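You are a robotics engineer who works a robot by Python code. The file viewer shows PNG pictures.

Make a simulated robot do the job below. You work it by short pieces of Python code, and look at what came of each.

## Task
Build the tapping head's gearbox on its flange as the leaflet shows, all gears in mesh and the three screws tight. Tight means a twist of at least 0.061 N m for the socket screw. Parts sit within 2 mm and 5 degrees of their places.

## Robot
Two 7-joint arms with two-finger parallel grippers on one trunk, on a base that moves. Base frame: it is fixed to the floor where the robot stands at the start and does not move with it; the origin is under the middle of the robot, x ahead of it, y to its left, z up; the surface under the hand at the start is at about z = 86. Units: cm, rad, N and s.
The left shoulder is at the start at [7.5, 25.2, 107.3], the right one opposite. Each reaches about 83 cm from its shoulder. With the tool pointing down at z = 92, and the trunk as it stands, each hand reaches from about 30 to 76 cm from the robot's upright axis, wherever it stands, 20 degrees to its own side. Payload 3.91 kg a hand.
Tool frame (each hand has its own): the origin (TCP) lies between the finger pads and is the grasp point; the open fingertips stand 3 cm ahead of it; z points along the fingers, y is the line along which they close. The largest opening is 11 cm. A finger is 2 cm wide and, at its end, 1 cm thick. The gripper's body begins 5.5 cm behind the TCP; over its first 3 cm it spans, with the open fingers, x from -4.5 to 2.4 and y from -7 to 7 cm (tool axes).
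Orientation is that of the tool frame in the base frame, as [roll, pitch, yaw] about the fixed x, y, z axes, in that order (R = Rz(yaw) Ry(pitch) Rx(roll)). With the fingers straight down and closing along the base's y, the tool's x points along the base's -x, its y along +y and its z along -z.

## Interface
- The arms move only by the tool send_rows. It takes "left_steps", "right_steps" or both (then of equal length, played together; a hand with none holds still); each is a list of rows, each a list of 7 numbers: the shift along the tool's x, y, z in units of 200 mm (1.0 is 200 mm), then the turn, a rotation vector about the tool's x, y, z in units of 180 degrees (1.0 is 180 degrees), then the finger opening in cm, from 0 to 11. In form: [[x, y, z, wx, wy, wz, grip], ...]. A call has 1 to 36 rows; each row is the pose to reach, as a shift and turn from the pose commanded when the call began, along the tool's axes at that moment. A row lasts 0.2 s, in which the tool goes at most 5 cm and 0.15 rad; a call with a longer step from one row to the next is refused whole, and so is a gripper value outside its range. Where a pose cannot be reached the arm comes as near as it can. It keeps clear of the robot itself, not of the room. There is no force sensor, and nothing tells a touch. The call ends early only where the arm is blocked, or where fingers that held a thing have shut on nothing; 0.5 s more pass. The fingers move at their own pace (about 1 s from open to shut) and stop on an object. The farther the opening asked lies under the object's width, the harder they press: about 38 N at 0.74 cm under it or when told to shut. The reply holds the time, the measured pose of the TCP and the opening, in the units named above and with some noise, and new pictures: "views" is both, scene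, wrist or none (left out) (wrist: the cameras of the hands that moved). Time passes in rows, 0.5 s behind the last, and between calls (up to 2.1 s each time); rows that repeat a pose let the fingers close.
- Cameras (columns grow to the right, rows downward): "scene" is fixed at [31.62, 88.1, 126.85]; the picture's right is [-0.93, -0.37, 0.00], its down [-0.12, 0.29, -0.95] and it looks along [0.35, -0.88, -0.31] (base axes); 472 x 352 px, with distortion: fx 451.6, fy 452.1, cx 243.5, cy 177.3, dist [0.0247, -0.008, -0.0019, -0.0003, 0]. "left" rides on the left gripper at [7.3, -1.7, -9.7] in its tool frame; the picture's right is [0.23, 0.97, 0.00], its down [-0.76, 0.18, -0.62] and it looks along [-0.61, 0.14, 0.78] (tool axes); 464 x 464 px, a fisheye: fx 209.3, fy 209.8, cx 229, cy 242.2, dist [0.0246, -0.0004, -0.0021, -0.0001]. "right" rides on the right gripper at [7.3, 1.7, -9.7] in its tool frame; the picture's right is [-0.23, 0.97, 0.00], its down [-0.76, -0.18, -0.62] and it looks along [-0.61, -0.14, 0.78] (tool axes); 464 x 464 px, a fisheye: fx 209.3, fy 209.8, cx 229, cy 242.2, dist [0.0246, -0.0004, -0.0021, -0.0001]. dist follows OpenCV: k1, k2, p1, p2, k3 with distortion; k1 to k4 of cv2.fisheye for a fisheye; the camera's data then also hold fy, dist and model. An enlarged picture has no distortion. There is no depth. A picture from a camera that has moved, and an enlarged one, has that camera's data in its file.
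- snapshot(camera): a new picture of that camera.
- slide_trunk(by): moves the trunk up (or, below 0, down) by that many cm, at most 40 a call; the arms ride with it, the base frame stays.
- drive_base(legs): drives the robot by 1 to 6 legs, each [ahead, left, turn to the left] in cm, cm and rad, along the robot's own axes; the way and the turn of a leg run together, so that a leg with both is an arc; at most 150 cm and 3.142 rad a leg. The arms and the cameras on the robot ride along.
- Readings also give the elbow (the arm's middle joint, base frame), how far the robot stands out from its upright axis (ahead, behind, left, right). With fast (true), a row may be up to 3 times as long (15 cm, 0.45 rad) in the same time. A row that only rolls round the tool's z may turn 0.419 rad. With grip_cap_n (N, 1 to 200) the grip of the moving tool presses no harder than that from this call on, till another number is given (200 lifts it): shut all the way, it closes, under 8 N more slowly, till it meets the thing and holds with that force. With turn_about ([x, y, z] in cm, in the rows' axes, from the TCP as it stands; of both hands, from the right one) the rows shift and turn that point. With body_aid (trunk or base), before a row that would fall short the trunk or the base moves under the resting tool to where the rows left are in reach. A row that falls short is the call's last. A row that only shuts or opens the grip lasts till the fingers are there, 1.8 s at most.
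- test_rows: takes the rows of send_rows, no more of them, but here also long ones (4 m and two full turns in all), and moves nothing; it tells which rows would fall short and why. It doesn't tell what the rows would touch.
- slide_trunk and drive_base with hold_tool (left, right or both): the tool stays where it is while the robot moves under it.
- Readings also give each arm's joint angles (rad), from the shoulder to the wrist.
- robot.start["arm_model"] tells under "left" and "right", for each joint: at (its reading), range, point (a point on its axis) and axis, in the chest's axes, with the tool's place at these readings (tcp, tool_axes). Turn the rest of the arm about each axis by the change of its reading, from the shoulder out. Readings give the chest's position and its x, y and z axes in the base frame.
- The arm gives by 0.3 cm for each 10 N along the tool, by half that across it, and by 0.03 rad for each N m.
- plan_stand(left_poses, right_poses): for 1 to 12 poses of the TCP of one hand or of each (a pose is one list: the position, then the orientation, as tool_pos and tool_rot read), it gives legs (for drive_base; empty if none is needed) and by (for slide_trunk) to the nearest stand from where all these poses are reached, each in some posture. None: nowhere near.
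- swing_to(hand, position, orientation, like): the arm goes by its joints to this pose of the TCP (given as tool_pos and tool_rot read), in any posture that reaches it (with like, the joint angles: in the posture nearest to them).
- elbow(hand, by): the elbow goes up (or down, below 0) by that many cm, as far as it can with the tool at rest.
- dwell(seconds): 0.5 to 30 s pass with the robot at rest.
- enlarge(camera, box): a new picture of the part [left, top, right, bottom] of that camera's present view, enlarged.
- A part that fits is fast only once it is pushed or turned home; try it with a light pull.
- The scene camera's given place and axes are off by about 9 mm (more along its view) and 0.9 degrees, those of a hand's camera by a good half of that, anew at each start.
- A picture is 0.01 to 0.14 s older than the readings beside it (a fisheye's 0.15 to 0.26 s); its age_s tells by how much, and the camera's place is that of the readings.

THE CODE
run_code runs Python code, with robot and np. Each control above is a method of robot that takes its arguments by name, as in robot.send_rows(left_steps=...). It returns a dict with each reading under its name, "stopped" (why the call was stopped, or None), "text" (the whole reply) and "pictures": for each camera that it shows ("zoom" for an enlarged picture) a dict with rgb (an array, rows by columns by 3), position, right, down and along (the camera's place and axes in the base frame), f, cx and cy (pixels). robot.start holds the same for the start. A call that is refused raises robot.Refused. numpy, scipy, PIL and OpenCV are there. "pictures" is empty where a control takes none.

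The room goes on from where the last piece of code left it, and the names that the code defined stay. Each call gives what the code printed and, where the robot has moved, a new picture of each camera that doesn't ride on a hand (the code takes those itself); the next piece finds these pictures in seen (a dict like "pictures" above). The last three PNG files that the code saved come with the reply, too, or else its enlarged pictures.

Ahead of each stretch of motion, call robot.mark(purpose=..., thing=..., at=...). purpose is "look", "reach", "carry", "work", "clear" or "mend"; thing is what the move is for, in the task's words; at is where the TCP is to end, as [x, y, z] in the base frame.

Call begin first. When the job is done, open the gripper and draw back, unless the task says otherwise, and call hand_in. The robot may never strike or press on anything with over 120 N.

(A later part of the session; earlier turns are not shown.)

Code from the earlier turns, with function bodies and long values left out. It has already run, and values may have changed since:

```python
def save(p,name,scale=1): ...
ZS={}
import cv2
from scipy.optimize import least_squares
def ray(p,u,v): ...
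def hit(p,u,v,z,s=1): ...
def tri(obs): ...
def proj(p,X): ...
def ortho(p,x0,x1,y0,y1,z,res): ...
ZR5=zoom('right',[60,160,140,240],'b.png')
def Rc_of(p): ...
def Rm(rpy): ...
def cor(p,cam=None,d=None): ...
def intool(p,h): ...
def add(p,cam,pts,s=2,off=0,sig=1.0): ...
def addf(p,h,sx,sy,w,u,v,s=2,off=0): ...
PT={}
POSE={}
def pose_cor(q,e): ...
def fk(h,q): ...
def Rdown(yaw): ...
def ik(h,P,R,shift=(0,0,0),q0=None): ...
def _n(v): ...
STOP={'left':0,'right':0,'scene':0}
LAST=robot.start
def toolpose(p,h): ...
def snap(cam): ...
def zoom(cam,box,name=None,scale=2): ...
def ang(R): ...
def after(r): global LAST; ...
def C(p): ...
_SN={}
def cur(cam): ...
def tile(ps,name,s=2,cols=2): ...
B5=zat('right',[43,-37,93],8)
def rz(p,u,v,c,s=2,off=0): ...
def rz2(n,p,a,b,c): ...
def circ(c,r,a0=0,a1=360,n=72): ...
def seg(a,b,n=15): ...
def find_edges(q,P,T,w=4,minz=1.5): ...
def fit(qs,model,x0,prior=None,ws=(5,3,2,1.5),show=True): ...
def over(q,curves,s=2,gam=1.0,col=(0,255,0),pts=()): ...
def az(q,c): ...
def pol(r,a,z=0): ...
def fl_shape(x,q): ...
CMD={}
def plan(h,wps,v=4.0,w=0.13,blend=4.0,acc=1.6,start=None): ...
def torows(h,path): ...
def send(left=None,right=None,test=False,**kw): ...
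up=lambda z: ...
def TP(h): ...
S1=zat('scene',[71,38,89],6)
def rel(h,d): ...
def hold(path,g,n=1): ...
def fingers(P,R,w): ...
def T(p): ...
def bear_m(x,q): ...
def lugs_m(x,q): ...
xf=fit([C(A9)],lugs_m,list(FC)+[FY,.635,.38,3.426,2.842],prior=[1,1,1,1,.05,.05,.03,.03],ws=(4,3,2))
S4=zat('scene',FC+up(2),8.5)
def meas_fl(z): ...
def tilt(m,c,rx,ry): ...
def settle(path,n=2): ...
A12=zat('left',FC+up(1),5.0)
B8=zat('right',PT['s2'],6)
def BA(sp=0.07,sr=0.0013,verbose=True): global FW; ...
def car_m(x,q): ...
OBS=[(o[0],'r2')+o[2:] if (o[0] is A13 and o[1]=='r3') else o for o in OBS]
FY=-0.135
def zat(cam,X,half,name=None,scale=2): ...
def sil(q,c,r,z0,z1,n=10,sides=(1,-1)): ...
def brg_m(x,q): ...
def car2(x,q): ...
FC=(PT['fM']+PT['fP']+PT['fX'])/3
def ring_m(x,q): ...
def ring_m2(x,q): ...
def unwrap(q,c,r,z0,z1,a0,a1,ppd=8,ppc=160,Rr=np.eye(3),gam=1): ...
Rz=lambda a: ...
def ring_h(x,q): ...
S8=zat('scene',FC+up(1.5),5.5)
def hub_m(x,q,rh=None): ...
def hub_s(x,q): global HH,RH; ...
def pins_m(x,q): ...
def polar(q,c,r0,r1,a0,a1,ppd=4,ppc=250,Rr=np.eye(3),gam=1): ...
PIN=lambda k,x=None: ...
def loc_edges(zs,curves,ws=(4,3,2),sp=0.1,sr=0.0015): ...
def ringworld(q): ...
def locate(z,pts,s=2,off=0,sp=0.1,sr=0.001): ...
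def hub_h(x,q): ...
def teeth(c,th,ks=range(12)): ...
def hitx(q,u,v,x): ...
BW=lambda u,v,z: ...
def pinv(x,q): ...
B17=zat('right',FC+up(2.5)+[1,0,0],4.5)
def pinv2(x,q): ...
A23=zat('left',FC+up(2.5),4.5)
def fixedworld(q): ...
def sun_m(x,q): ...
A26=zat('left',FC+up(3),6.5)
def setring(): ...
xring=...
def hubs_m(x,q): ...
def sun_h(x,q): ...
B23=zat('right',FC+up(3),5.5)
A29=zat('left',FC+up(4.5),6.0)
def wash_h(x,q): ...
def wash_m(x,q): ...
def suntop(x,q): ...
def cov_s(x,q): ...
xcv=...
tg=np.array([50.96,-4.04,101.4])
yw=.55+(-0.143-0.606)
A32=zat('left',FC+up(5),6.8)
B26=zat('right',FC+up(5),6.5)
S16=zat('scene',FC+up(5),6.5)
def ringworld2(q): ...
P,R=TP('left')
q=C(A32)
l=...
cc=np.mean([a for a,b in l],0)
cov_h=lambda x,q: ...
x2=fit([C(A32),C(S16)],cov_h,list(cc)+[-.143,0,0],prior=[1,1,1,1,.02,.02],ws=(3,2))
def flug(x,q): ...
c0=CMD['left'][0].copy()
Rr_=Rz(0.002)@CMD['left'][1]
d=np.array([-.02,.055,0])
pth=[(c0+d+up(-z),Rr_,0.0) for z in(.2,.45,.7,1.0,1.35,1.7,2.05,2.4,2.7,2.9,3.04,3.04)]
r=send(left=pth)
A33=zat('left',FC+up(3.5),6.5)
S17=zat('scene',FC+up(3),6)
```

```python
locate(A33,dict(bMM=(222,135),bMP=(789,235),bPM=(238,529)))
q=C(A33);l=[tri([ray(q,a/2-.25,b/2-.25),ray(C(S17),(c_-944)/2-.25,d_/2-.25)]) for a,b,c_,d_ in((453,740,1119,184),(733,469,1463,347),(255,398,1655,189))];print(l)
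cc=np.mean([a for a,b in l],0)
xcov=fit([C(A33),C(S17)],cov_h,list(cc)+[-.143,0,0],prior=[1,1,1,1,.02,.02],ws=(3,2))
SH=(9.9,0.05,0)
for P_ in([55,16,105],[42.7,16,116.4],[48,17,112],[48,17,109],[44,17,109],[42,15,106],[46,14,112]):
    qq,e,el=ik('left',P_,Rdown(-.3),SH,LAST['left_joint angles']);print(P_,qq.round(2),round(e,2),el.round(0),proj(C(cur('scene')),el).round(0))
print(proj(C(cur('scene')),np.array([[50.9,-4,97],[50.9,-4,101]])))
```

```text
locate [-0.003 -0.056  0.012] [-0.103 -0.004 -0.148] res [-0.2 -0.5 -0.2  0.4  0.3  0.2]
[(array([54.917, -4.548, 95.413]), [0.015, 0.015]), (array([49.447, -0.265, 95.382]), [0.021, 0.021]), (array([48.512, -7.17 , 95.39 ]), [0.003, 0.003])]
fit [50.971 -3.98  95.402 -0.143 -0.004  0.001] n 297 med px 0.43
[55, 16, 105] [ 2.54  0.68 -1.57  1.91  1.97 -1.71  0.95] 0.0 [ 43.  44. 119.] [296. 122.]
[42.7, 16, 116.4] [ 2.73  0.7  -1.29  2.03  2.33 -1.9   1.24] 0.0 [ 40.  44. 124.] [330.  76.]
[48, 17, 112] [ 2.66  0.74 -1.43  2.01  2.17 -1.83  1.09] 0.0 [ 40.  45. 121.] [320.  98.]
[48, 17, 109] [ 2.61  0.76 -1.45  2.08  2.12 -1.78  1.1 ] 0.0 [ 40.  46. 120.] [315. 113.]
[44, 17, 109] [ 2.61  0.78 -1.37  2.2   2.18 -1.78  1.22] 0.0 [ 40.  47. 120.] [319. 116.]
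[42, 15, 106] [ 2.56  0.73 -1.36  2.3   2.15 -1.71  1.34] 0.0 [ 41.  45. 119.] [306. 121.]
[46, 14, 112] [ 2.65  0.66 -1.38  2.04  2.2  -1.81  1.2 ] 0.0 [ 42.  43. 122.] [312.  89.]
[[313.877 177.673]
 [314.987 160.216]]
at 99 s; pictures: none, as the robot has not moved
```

```python
c0,R0_,_=CMD['left'];S_=PT['s1']
pl=plan('left',[(c0+up(2.5),None,4,2.5),(c0+up(5),None,4),([48,17,112],-.35,4)],start=[c0,R0_,4.0])
pr=settle(plan('right',[([S_[0]-.1,S_[1]-.05,98.5],FY,2.1),([S_[0]-.1,S_[1]-.05,95.8],None,None,1.5)]))
t=send(left=pl,right=pr,test=True);assert 'every row' in t
robot.mark(purpose='clear',thing='cover',at=[48,17,112])
r=send(left=[(c0,R0_,4.0)])
robot.mark(purpose='reach',thing='screw',at=[S_[0],S_[1],94.1])
r=send(left=settle(pl),right=pr)
B27=zat('right',S_-up(1),2.8);B28=zat('right',[42.7,-39,94],7);S18=zat('scene',[43,-36,94],9);S19=zat('scene',FC+up(3),6);tile([over(C(B27),[],gam=.7),over(C(B28),[],gam=.8)],'a.png',1);tile([S18,S19],'b.png')
```

```text
10 rows: every row is in reach
1 rows; cmd left [50.94  -3.985 98.36 ] [  -0.    0. -197.] 4.0
t 99.1 stopped None
left cam [50.905 -3.94  98.422] [   0.5   -0.3 -198.7] read [50.91, -3.91, 98.39] [   1.   -0. -199.] grip 4.01
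right cam [ 51.109 -22.99   99.281] [ -0.    1.3 196.8] read [51.06, -23.0, 99.19] [ -2.   5. 197.] grip 2.06
12 rows; cmd left [ 48.  17. 112.] [  -0.    0. -350.] 4.0
12 rows; cmd right [ 44.155 -29.868  95.8  ] [  -0.    0. -135.] 2.1
t 101.6 stopped None
left cam [ 47.717  16.923 112.082] [   0.    -0.3 -346.1] read [47.87, 16.96, 112.2] [   0.    2. -347.] grip 4.01
right cam [ 44.34  -29.968  95.839] [  -0.2    1.6 -134.7] read [44.25, -29.86, 95.71] [  -0.    2. -134.] grip 2.06
at 102 s; pictures: scene, a.png, b.png
```

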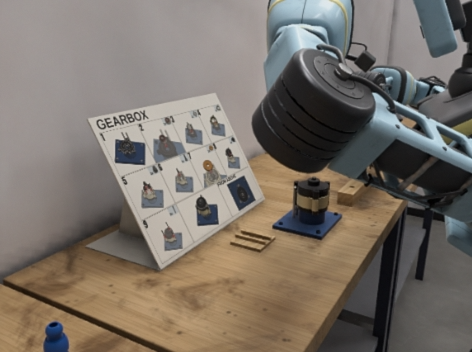

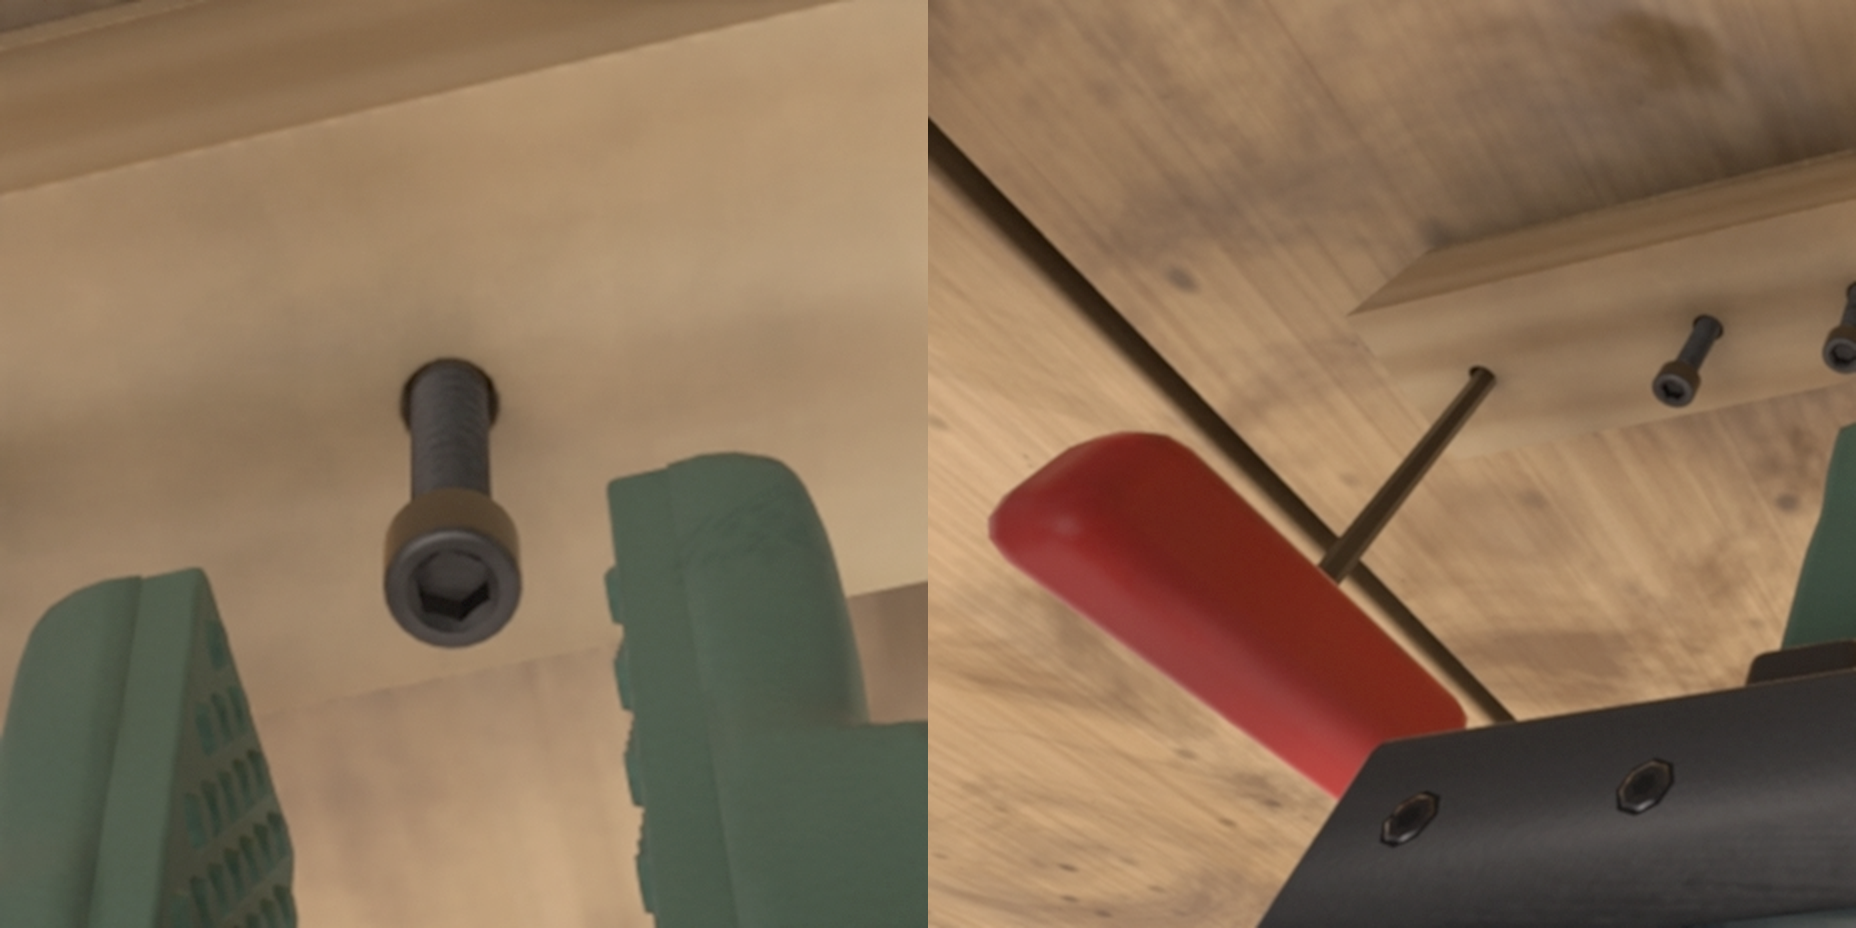

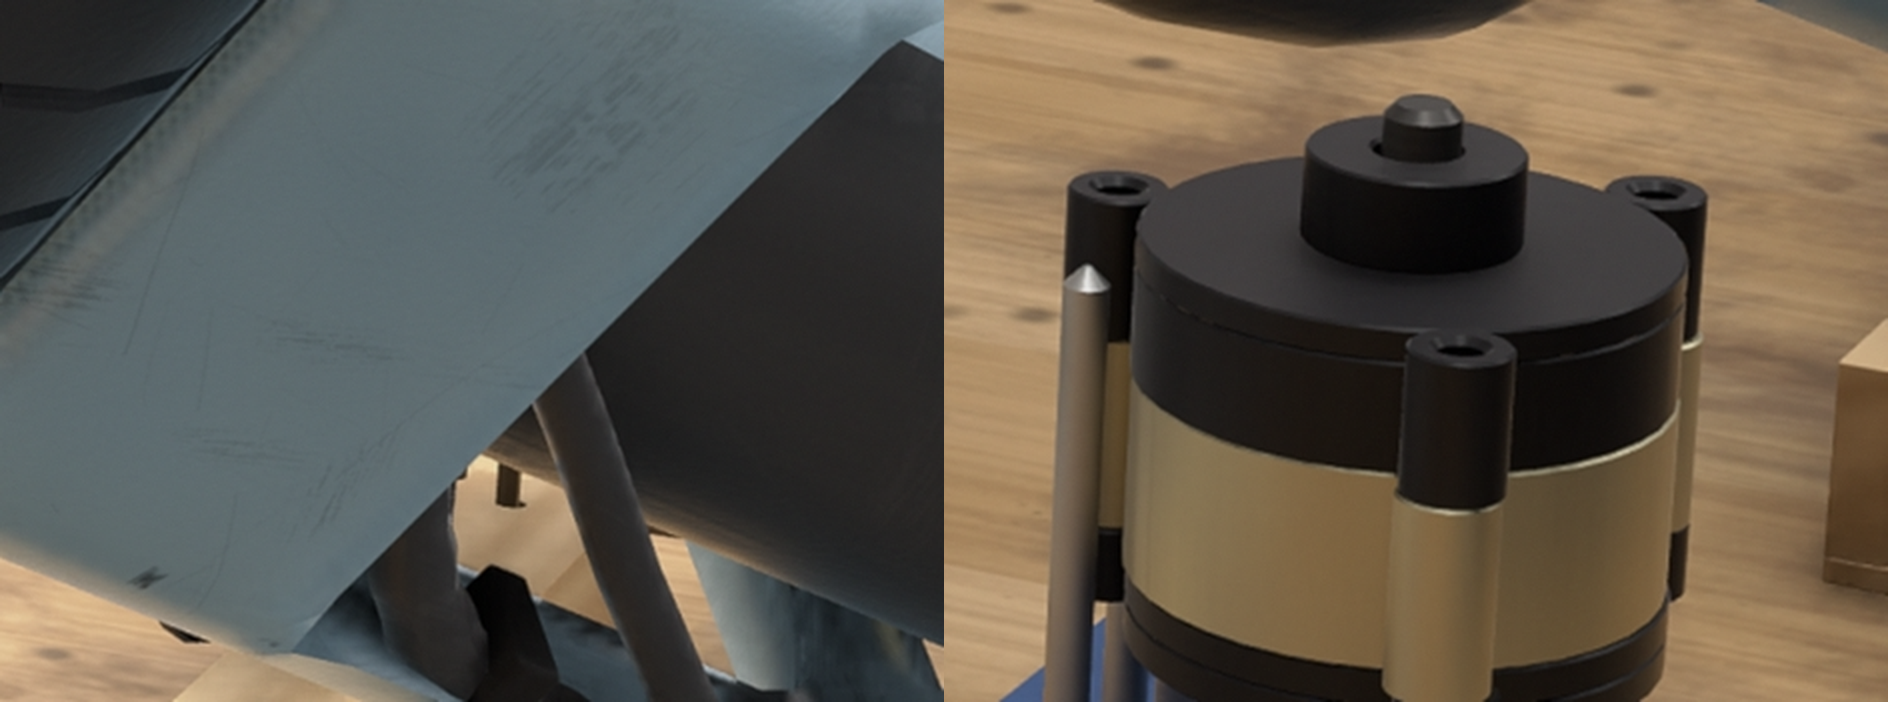

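```python
add(B27,'right',dict(s1=(453,588)),sig=2);add(B28,'right',dict(s3=(1674,388),s2=(1843,353),rMM=(1347,315),kh=(1481,376)),off=928)
add(B8,'right',dict(rMM=(937,328),kh=(1118,450)),off=928);add(B5,'right',dict(kh=(1443,569)),off=928);add(ZS['rack'],'scene',dict(kh=(602,227)));add(ZR5,'right',dict(kh=(585,498),rMM=(471,427)))
z3=[B27,B28];q0=cor(B27)
def locate2(items,sp=0.1,sr=0.001):
    def f(e): return np.concatenate([(proj(pose_cor(cor(z),e),PT[n])-(np.array(uv)+.5)/2+.5)/.8 for z,n,uv in items]+[e/([sp]*3+[sr]*3)])
    s=least_squares(f,np.zeros(6),x_scale='jac');z=items[0][0];POSE[(z['cam'],z['stop'])]=s.x;print('locate',s.x[:3],s.x[3:]*1000,(s.fun[:-6]*.8).round(1))
locate2([(B27,'s1',(453,588)),(B28,'s3',(1674-928,388)),(B28,'s2',(1843-928,353)),(B28,'rMM',(1347-928,315))])
P,R=TP('right');print(P,'head in tool',R.T@(hit(C(B27),453,588,PT['s1'][2],2)-P),PT['s1'])
KH_=tri([ray(C(o[0]),o[2],o[3]) for o in OBS if o[1]=='kh']);print('key hole',KH_);KH_=KH_[0]
def head_m(x,q):
    c=x[:3];a=az(q,c);return [circ(c-up(.04),x[3],a-85,a+85,24),circ(c-up(x[4]),x[3],a+100,a+260,20)]+sil(q,c,x[5],-2.2,-1.3,10)
xs1=fit([C(B27),C(B8)],head_m,list(PT['s1'])+[.4,.45,.23],prior=[1,1,.01,1,1,1],ws=(3,2));print(R.T@(xs1[:3]-P))
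# handle as a convex rounded box: fit to the red masks
def redmask(p):
    im=p['rgb'].astype(float);m=((im[...,0]>2.0*im[...,1]+5)&(im[...,0]>50)).astype(np.uint8);n,l,s,_=cv2.connectedComponentsWithStats(m);k=1+s[1:,4].argmax();return (l==k).astype(np.uint8)
dirs=np.stack([np.cos(np.linspace(0,2*np.pi,48,endpoint=False)),np.sin(np.linspace(0,2*np.pi,48,endpoint=False))],1)
sph=np.array([[np.cos(a)*np.cos(b),np.sin(a)*np.cos(b),np.sin(b)] for a in np.linspace(0,2*np.pi,24,endpoint=False) for b in np.linspace(-1.57,1.57,13)])
def hbox(x): return (np.array([[a*(x[4]-x[7]),b*(x[5]-x[7]),c*(x[6]-x[7])] for a in(-1,1) for b in(-1,1) for c in(-1,1)])[:,None]+x[7]*sph).reshape(-1,3)@Rz(x[3]).T+x[:3]
Ssn=[v for k,v in _SN.items() if k[0]=='scene' and k[1]==S1['stop']][0];Ssn=dict(Ssn);im=Ssn['rgb'].copy();im[:,:340]=0;Ssn['rgb']=im
V=[B5,ZR5,Ssn];sup=[(np.argwhere(redmask(p))[:,::-1]@dirs.T).max(0)+.3 for p in V]
ok28=(dirs@np.array([.77,.64]))<0.02;s28=(np.argwhere(redmask(B28))[:,::-1]@dirs.T).max(0)+.3
s=least_squares(lambda x:np.concatenate([((proj(C(p),hbox(x))@dirs.T).max(0)-u)*(2 if p is Ssn else 1) for p,u in zip(V,sup)]+[((proj(C(B28),hbox(x))@dirs.T).max(0)-s28)[ok28]*.6]),[KH_[0],KH_[1],97,FY,4,1,1,.5],loss='soft_l1');HX=s.x;print('handle',HX,np.abs(s.fun).mean())
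```

```text
locate [-0.072  0.069 -0.115] [0.139 0.134 0.379] [-0.1 -0.6 -0.6  0.9  0.4  1.   0.6 -0.2]
[ 44.267 -29.894  95.723] head in tool [0.007 0.074 3.95 ] [ 44.255 -29.818  91.772]
key hole (array([ 42.557, -42.184,  89.316]), [0.008, 0.021, 0.049, 0.022, 0.057])
fit [ 44.268 -29.826  91.79    0.404   0.503   0.251] n 132 med px 0.15
[0.001 0.069 3.933]
handle [ 42.759 -41.992  96.89   -0.136   3.681   0.917   0.986   0.646] 1.04750086953872
at 102 s; pictures: none, as the robot has not moved
```

```python
LUG=lambda k:xcov[:3]+pol(4.009,xcov[3]+k*2*np.pi/3)
tg=rel('right',[0.0,0.07,1.70])
robot.mark(purpose='reach',thing='screw',at=tg.tolist())
r=send(right=hold(settle(plan('right',[(tg,None,1.7,1.5)]),1),0.0),grip_cap_n=15)
assert 0.5<r['right_grip_width']<0.95
B29=zat('right',S_-up(.5),2.4)
lg=LUG(2);robot.mark(purpose='carry',thing='screw',at=[lg[0],lg[1],98.9])
c0=CMD['right'][0];tg=np.array([lg[0]-.12,lg[1]-.03,104.0])
r=send(right=settle(plan('right',[(c0+up(4),None,None,1.8),(c0+up(8),None,None),(tg+[-.8,-4,1.8],None,None),(tg+up(1.3),None,None),(tg,None,None,1.5)])))
B30=zat('right',FC+up(4)+[-1,-1,0],7);B31=zat('right',lg+up(2.8),3.2);S20=zat('scene',lg+up(.5),4);A34=zat('left',lg+up(2.5),4.5);tile([over(C(B30),[],gam=.7),over(C(B31),[],gam=.6)],'a.png',1);tile([over(C(A34),[],gam=.7),over(C(S20),[],gam=.7)],'b.png',1)
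```

```text
4 rows; cmd right [ 44.165 -29.799  94.1  ] [  -0.    0. -135.] 0.0
t 103.3 stopped None
left cam [ 47.728  16.89  112.072] [   0.4   -0.4 -345.7] read [47.89, 16.93, 112.19] [   0.    2. -347.] grip 4.01
right cam [ 44.352 -29.855  94.136] [   0.3    4.7 -133.7] read [44.23, -29.84, 94.07] [  -0.    2. -134.] grip 0.69
14 rows; cmd right [ 48.372  -7.161 104.   ] [  -0.    0. -135.] 0.0
t 106.2 stopped None
left cam [ 47.74   16.919 112.084] [   0.4   -0.6 -345.7] read [47.9, 16.96, 112.2] [   0.    2. -347.] grip 4.01
right cam [ 48.48   -6.914 104.174] [  -0.2    0.9 -137.1] read [48.48, -7.02, 104.12] [  -0.    2. -136.] grip 0.69
at 106 s; pictures: scene, a.png, b.png
```

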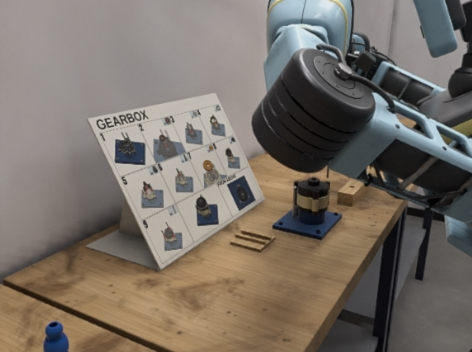

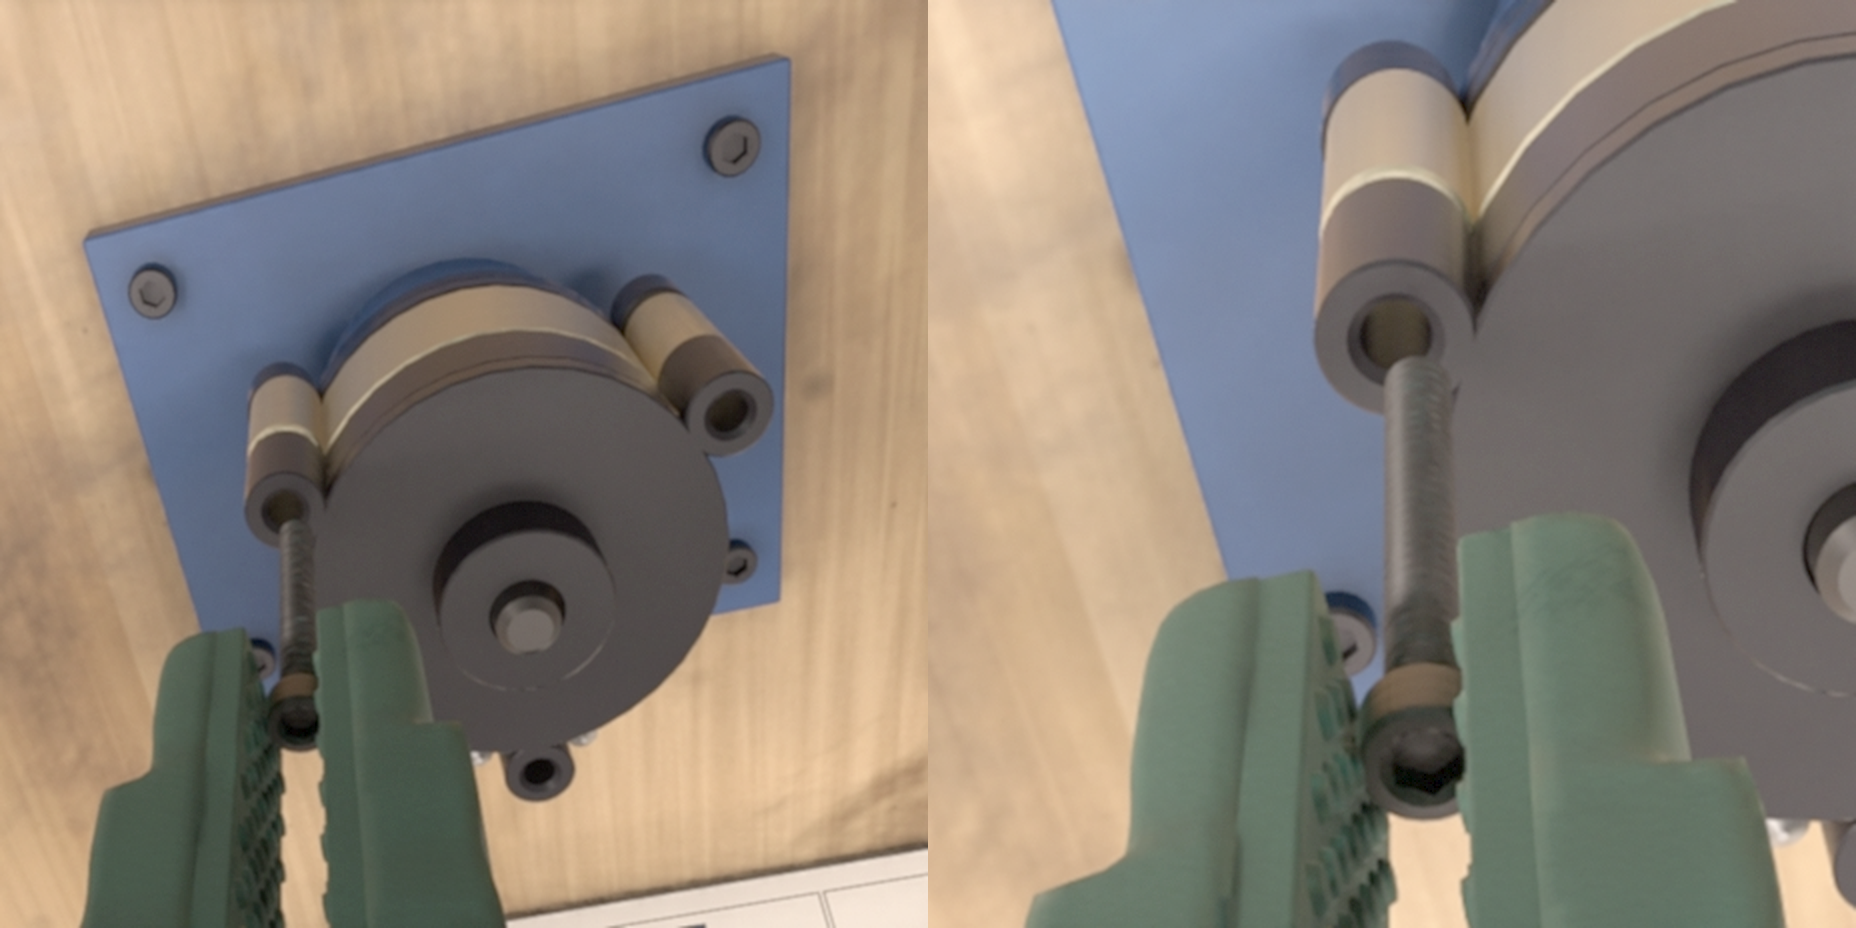

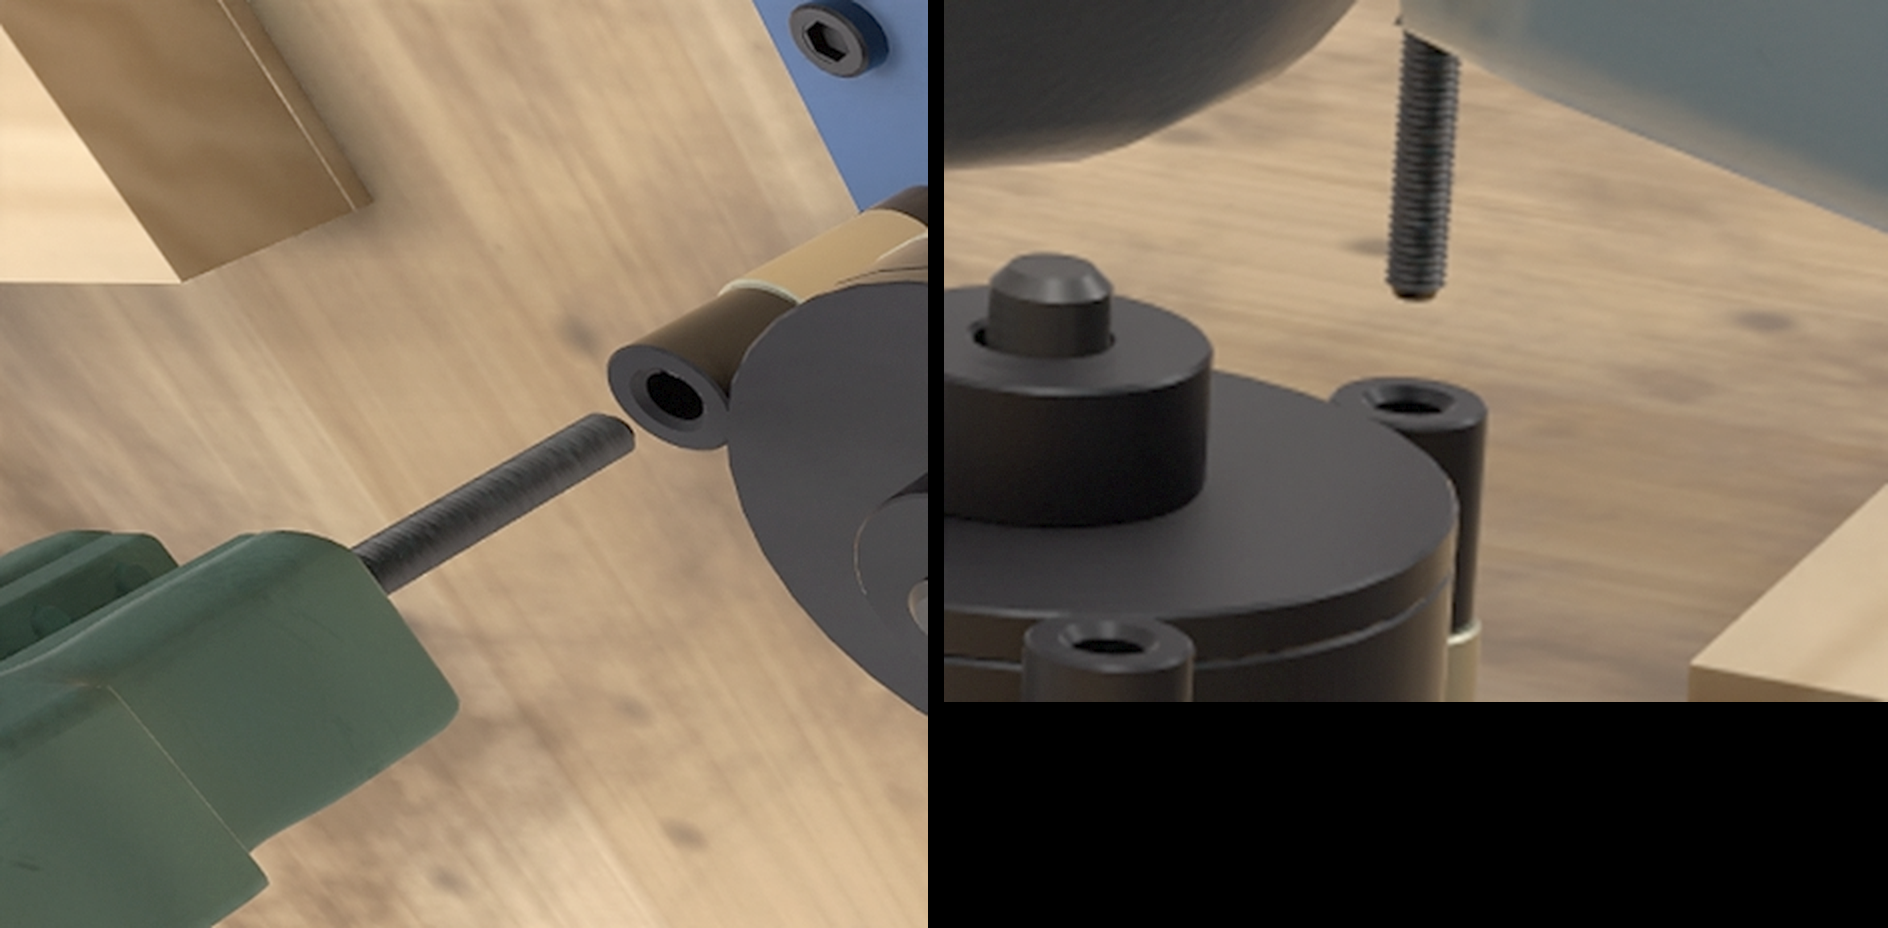

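```python
def setcov():
    for k,n in enumerate(('CX','CP','CM')): PT[n]=LUG(k)
setcov()
def coverworld(q):
    m=cov_h(xcov,q)[:-1]
    for n in('bMM','bMP','bPP','bPM'): b=az(q,PT[n]);m.append(circ(PT[n]-up(.02),.46,b-85,b+85,12))
    return m
locate(B30,dict(CM=(283,512),CP=(730,412),CX=(538,773),bMM=(152,294),bMP=(733,148)));loc_edges([B30,B31],coverworld,ws=(3,2))
A35=zat('left',FC+up(2),7);locate(A34,dict(CM=(670,397),bMM=(826,40)));loc_edges([A34,A35],coverworld,ws=(4,3,2))
LCAM=C(A35)
def rod_m(x,q,r=.25,z0=.25,z1=4.0):
    zz=z1 if q['cam']!='scene' else min(z1,98.0-x[2])
    return tilt(sil(q,x[:3],r-.008,z0,zz,25),x[:3],x[3],x[4])
P,R=TP('right');tipz=rz(S20,1413,294,lg+[0,.2,0],off=944)[1];print('tool',P,ang(R)*1000,'tip z',tipz)
qs=[C(B31),C(A34),C(S20)]
c=tri([ray(qs[0],(1415-928)/2,383/2),ray(qs[2],(1413-944)/2,292/2),ray(qs[1],610/2,434/2)]);print(c)
xt=fit(qs,rod_m,[c[0][0],c[0][1],tipz,0,0],prior=[1,1,1e-4,.05,.05],ws=(4,3,2));print('tip - lug',xt[:3]-lg,'head top z',hit(qs[0],1421-928,762,P[2]-2.3,2),'axis there',xt[:3]+5.5*np.array([xt[4],-xt[3],1]))
tile([over(q,rod_m(xt,q)+[circ(lg,.39,n=20)],gam=.7) for q in qs],'a.png',1,cols=3)
```

```text
locate [-0.088  0.02   0.015] [-0.013  0.787 -0.092] res [ 1.  -0.3 -0.5  1.5  0.4  0.1 -0.8 -0.8 -0.3 -1. ]
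fit [-0.052  0.038 -0.046 -0.001  0.002 -0.   ] n 217 med px 0.25
locate [0.067 0.065 0.012] [ 0.381 -0.149  0.145] res [-0.2  0.4  0.4 -0.4]
fit [ 0.115  0.223  0.153  0.     0.001 -0.002] n 214 med px 0.28
tool [ 48.412  -6.891 104.121] [  -1.636    2.501 -137.207] tip z 96.39173828371045
(array([48.474, -6.98 , 96.436]), [0.031, 0.043, 0.063])
fit [48.454 -6.943 96.392 -0.007 -0.   ] n 141 med px 0.18
tip - lug [-0.038  0.188  0.99 ] head top z [ 48.463  -6.93  101.821] axis there [ 48.453  -6.907 101.892]
at 106 s; pictures: none, as the robot has not moved
```

```python
c0=CMD['right'][0].copy();SH0=c0.copy();Rr_=CMD['right'][1];d=np.array([.035,-.19,0])
pth=[(c0+d+np.array([-.06,-.03,0])*z/5.3+up(-z),Rr_,0.0) for z in(.2,.5,.8,1.05,1.3,1.7,2.2,2.6,2.9,3.2,3.7,4.3,4.9,5.3,5.3)]
r=send(right=pth)
B31=zat('right',lg,3.5);S20=zat('scene',FC+up(3.2),6);tile([over(C(B31),[],gam=.6),over(C(S20),[],gam=.7)],'a.png',1)
```

```text
15 rows; cmd right [48.347 -7.381 98.7  ] [  -0.    0. -135.] 0.0
t 109.3 stopped None
left cam [ 47.748  16.92  112.072] [   0.4   -0.4 -345.7] read [47.9, 16.96, 112.19] [   0.    2. -347.] grip 4.01
right cam [48.466 -7.244 98.916] [   0.7    3.2 -134.1] read [48.47, -7.3, 98.88] [  -0.    2. -134.] grip 0.72
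at 109 s; pictures: scene, a.png
```

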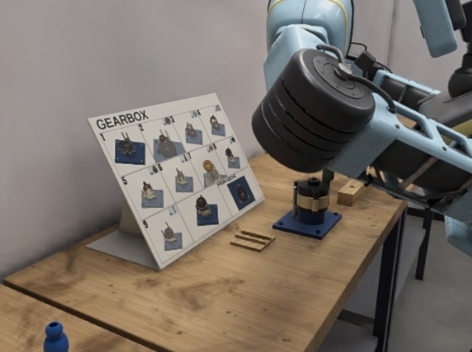

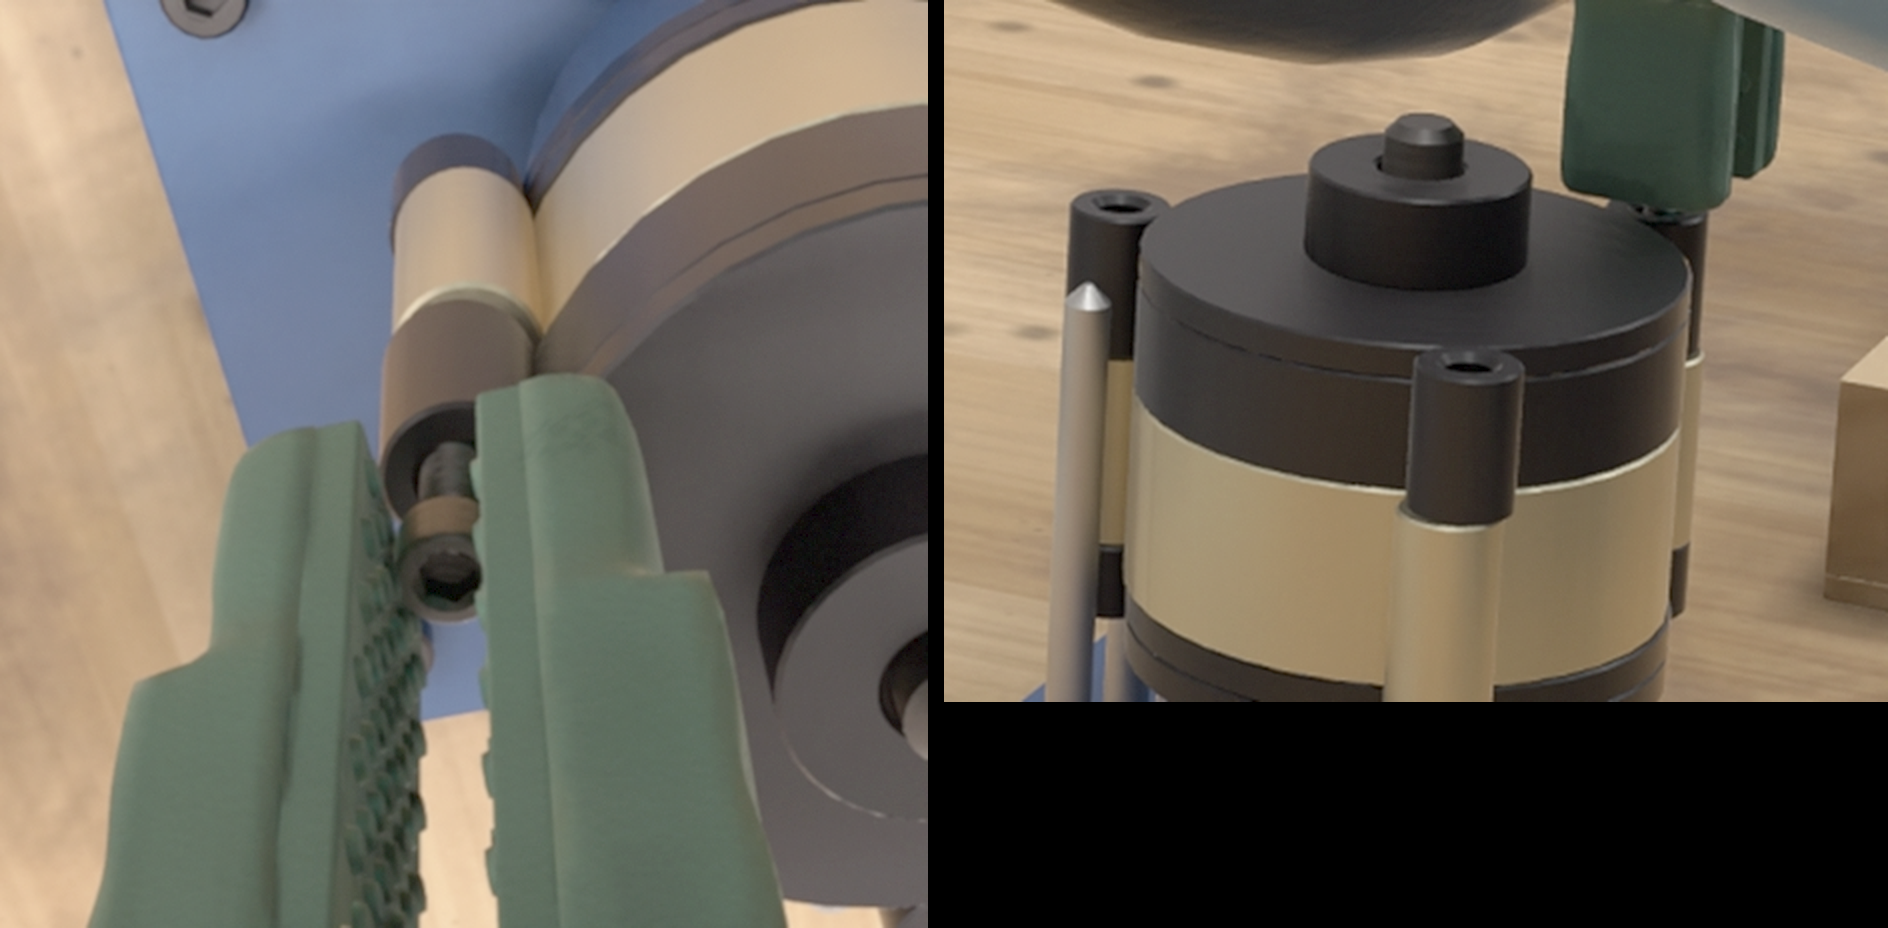

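```python
c0,R0_,_=CMD['right'];c1=c0+[0,0.0,-.38]
r=send(right=[(c0+up(-.22),R0_,0.0),(c1,R0_,0.0),(c1,R0_,0.0),(c1,R0_,1.9)])
S_=PT['s2'];robot.mark(purpose='reach',thing='screw',at=[S_[0],S_[1],94.2])
r=send(right=settle(plan('right',[(c1+up(1.3),None,None,1.5),(c1+up(3),None,None),([S_[0]-.1,S_[1]+.03,99.5],None,None),([S_[0]-.1,S_[1]+.03,95.8],None,None,1.5)])))
B27=zat('right',S_-up(1),2.8);S20=zat('scene',FC+up(3.2),5);A34=zat('left',FC+up(3),6);tile([over(C(B27),[],gam=.7),over(C(A34),[],gam=.7)],'a.png',1);tile([over(C(S20),[],gam=.7)],'b.png',1)
```

```text
4 rows; cmd right [48.347 -7.381 98.32 ] [  -0.    0. -135.] 1.9
t 110.4 stopped None
left cam [ 47.738  16.91  112.073] [   0.4   -0.4 -345.7] read [47.89, 16.95, 112.19] [   0.    2. -347.] grip 4.01
right cam [48.429 -7.352 98.557] [   0.9    2.9 -134.1] read [48.44, -7.27, 98.44] [   2.    2. -134.] grip 1.92
14 rows; cmd right [ 43.665 -33.23   95.8  ] [  -0.    0. -135.] 1.9
t 113.3 stopped None
left cam [ 47.749  16.92  112.083] [   0.3   -0.4 -345.6] read [47.9, 16.96, 112.19] [   0.    2. -347.] grip 4.01
right cam [ 43.609 -33.25   95.93 ] [   0.5    2.7 -134.8] read [43.58, -33.37, 96.0] [   2.    3. -134.] grip 1.92
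at 113 s; pictures: scene, a.png, b.png
```

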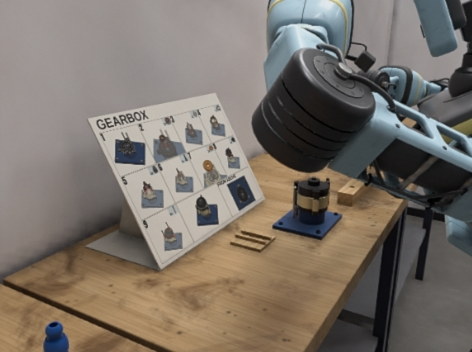

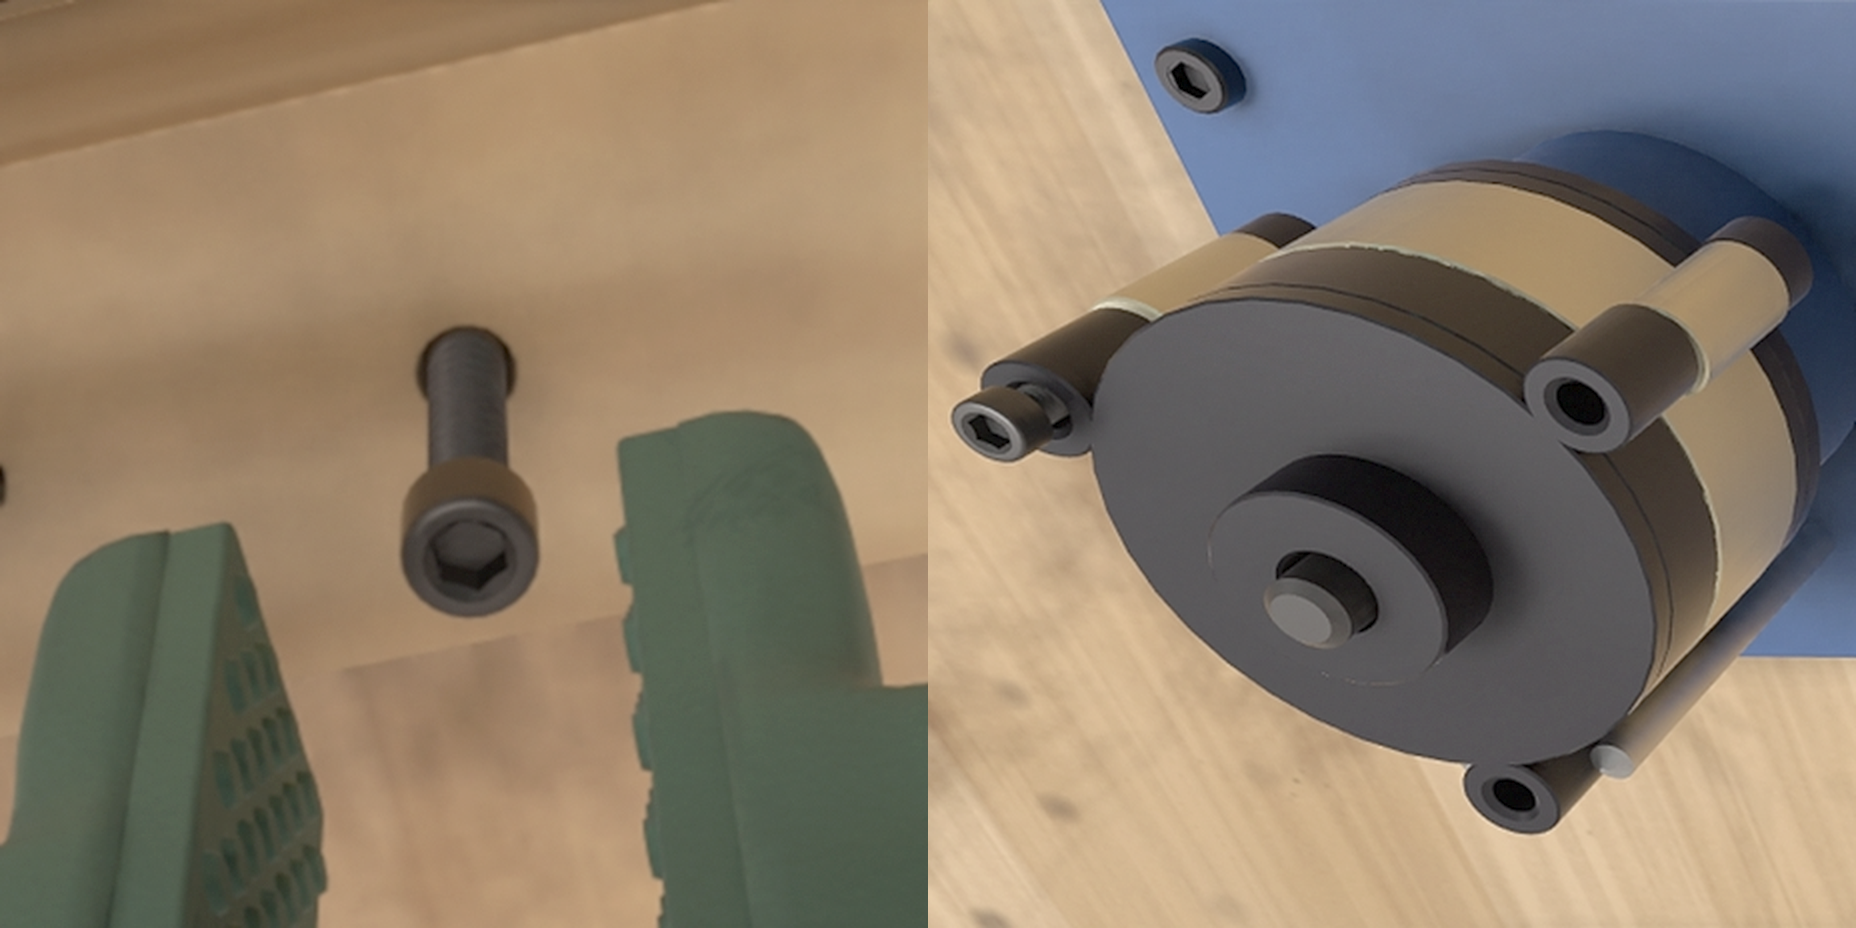

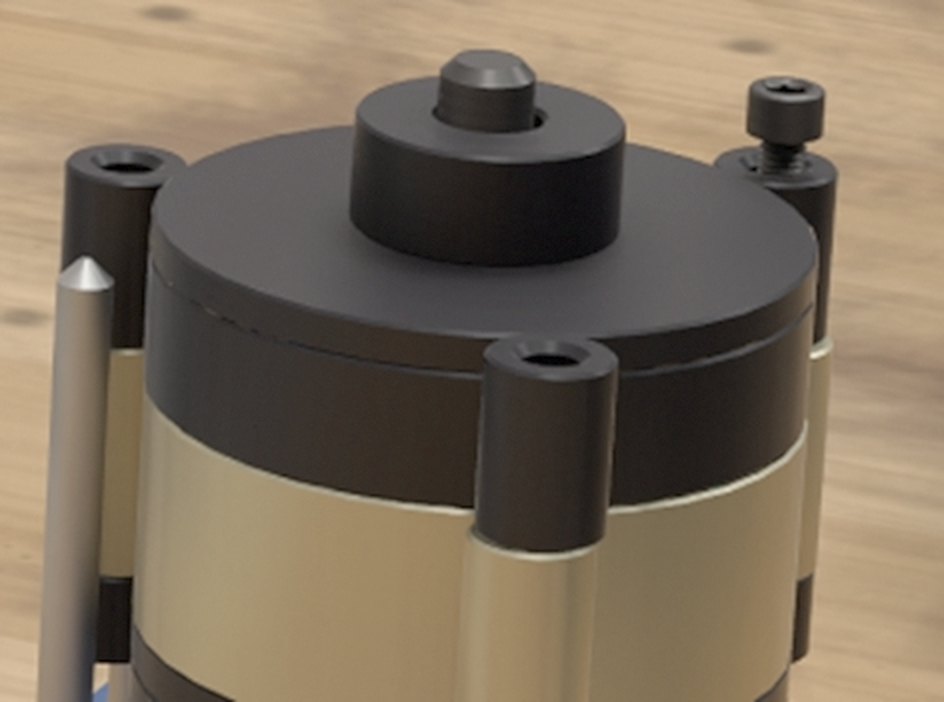

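```python
P,R=TP('right')
print(CMD['right'][0],P)
print(R.T@(hit(C(B27),470,558,91.78,2)-P))
```

```text
[ 43.665 -33.23   95.8  ] [ 43.609 -33.25   95.93 ]
[-0.172  0.014  4.149]
at 113 s; pictures: none, as the robot has not moved
```

```python
print({k:np.round(v,2) for k,v in PT.items()})
q=C(B27)
im=over(q,fingers(P,R,1.9),pts=[PT['s2'],PT['s3'],PT['s1']])
z=cur('right')
tile([im,over(C(z),[],pts=[PT['s2'],PT['s3'],PT['s1']])],'a.png',s=1)
print(POSE.get((B27['cam'],B27['stop'])))
```

```text
{'bMM': array([46.32, -9.26, 87.37]), 'bMP': array([47.92,  2.24, 87.38]), 'bPP': array([56.63,  1.04, 87.37]), 'bear': array([71.  , 38.3 , 87.04]), 'cMM': array([ 44.98, -10.3 ,  86.91]), 'cMP': array([46.88,  3.51, 86.89]), 'cPP': array([58.17,  1.98, 86.89]), 'cov': array([48.6 , 32.06, 88.97]), 'cv1': array([51.89, 34.33, 87.76]), 'cv2': array([48.93, 28.06, 87.74]), 'cv3': array([44.98, 33.78, 87.74]), 'fM': array([48.4 , -7.19, 90.88]), 'fP': array([49.36, -0.32, 90.88]), 'fX': array([54.82, -4.58, 90.9 ]), 'gM': array([54.76, -5.56, 94.59]), 'k1': array([ 46.76, -23.23,  92.48]), 'k2': array([ 44.84, -25.68,  92.51]), 'k3': array([ 43.67, -22.79,  92.5 ]), 'plA': array([41.35, -3.92, 88.07]), 'plB': array([70.83, 31.87, 88.06]), 'r1': array([ 66.99, -29.79,  88.48]), 'r2': array([ 60.23, -31.47,  88.48]), 'r3': array([ 62.13, -24.8 ,  88.49]), 'rMM': array([ 40.3 , -43.69,  89.36]), 'rMP': array([ 43.84, -18.15,  89.32]), 'rPP': array([ 47.8 , -18.77,  89.27]), 's1': array([ 44.26, -29.82,  91.77]), 's2': array([ 43.76, -33.26,  91.77]), 's3': array([ 43.28, -36.72,  91.77]), 'sun': array([63.79, 19.14, 90.85]), 'wash': array([60.2 , 10.22, 87.91]), 'bPM': array([ 55.02, -10.46,  87.38]), 'gP': array([55.04, -3.58, 94.59]), 't1': array([76.52, 34.95, 85.87]), 't2':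 array([74.74, 36.61, 85.86]), 't3': array([67.55, 31.02, 85.87]), 't4': array([ 70.39, -29.26,  85.87]), 't5': array([ 74.29, -25.49,  85.87]), 't6': array([ 75.38, -22.31,  85.87]), 't7': array([ 59.12, -22.06,  85.87]), 'brg': array([50.82, -3.96, 91.57]), 'RX': array([54.9 , -4.64, 93.48]), 'RP': array([49.51, -0.26, 93.48]), 'RM': array([48.41, -7.12, 93.48]), 'CX': array([54.94, -4.55, 95.4 ]), 'CP': array([49.48, -0.26, 95.4 ]), 'CM': array([48.49, -7.13, 95.4 ])}
None
at 113 s; pictures: a.png
```

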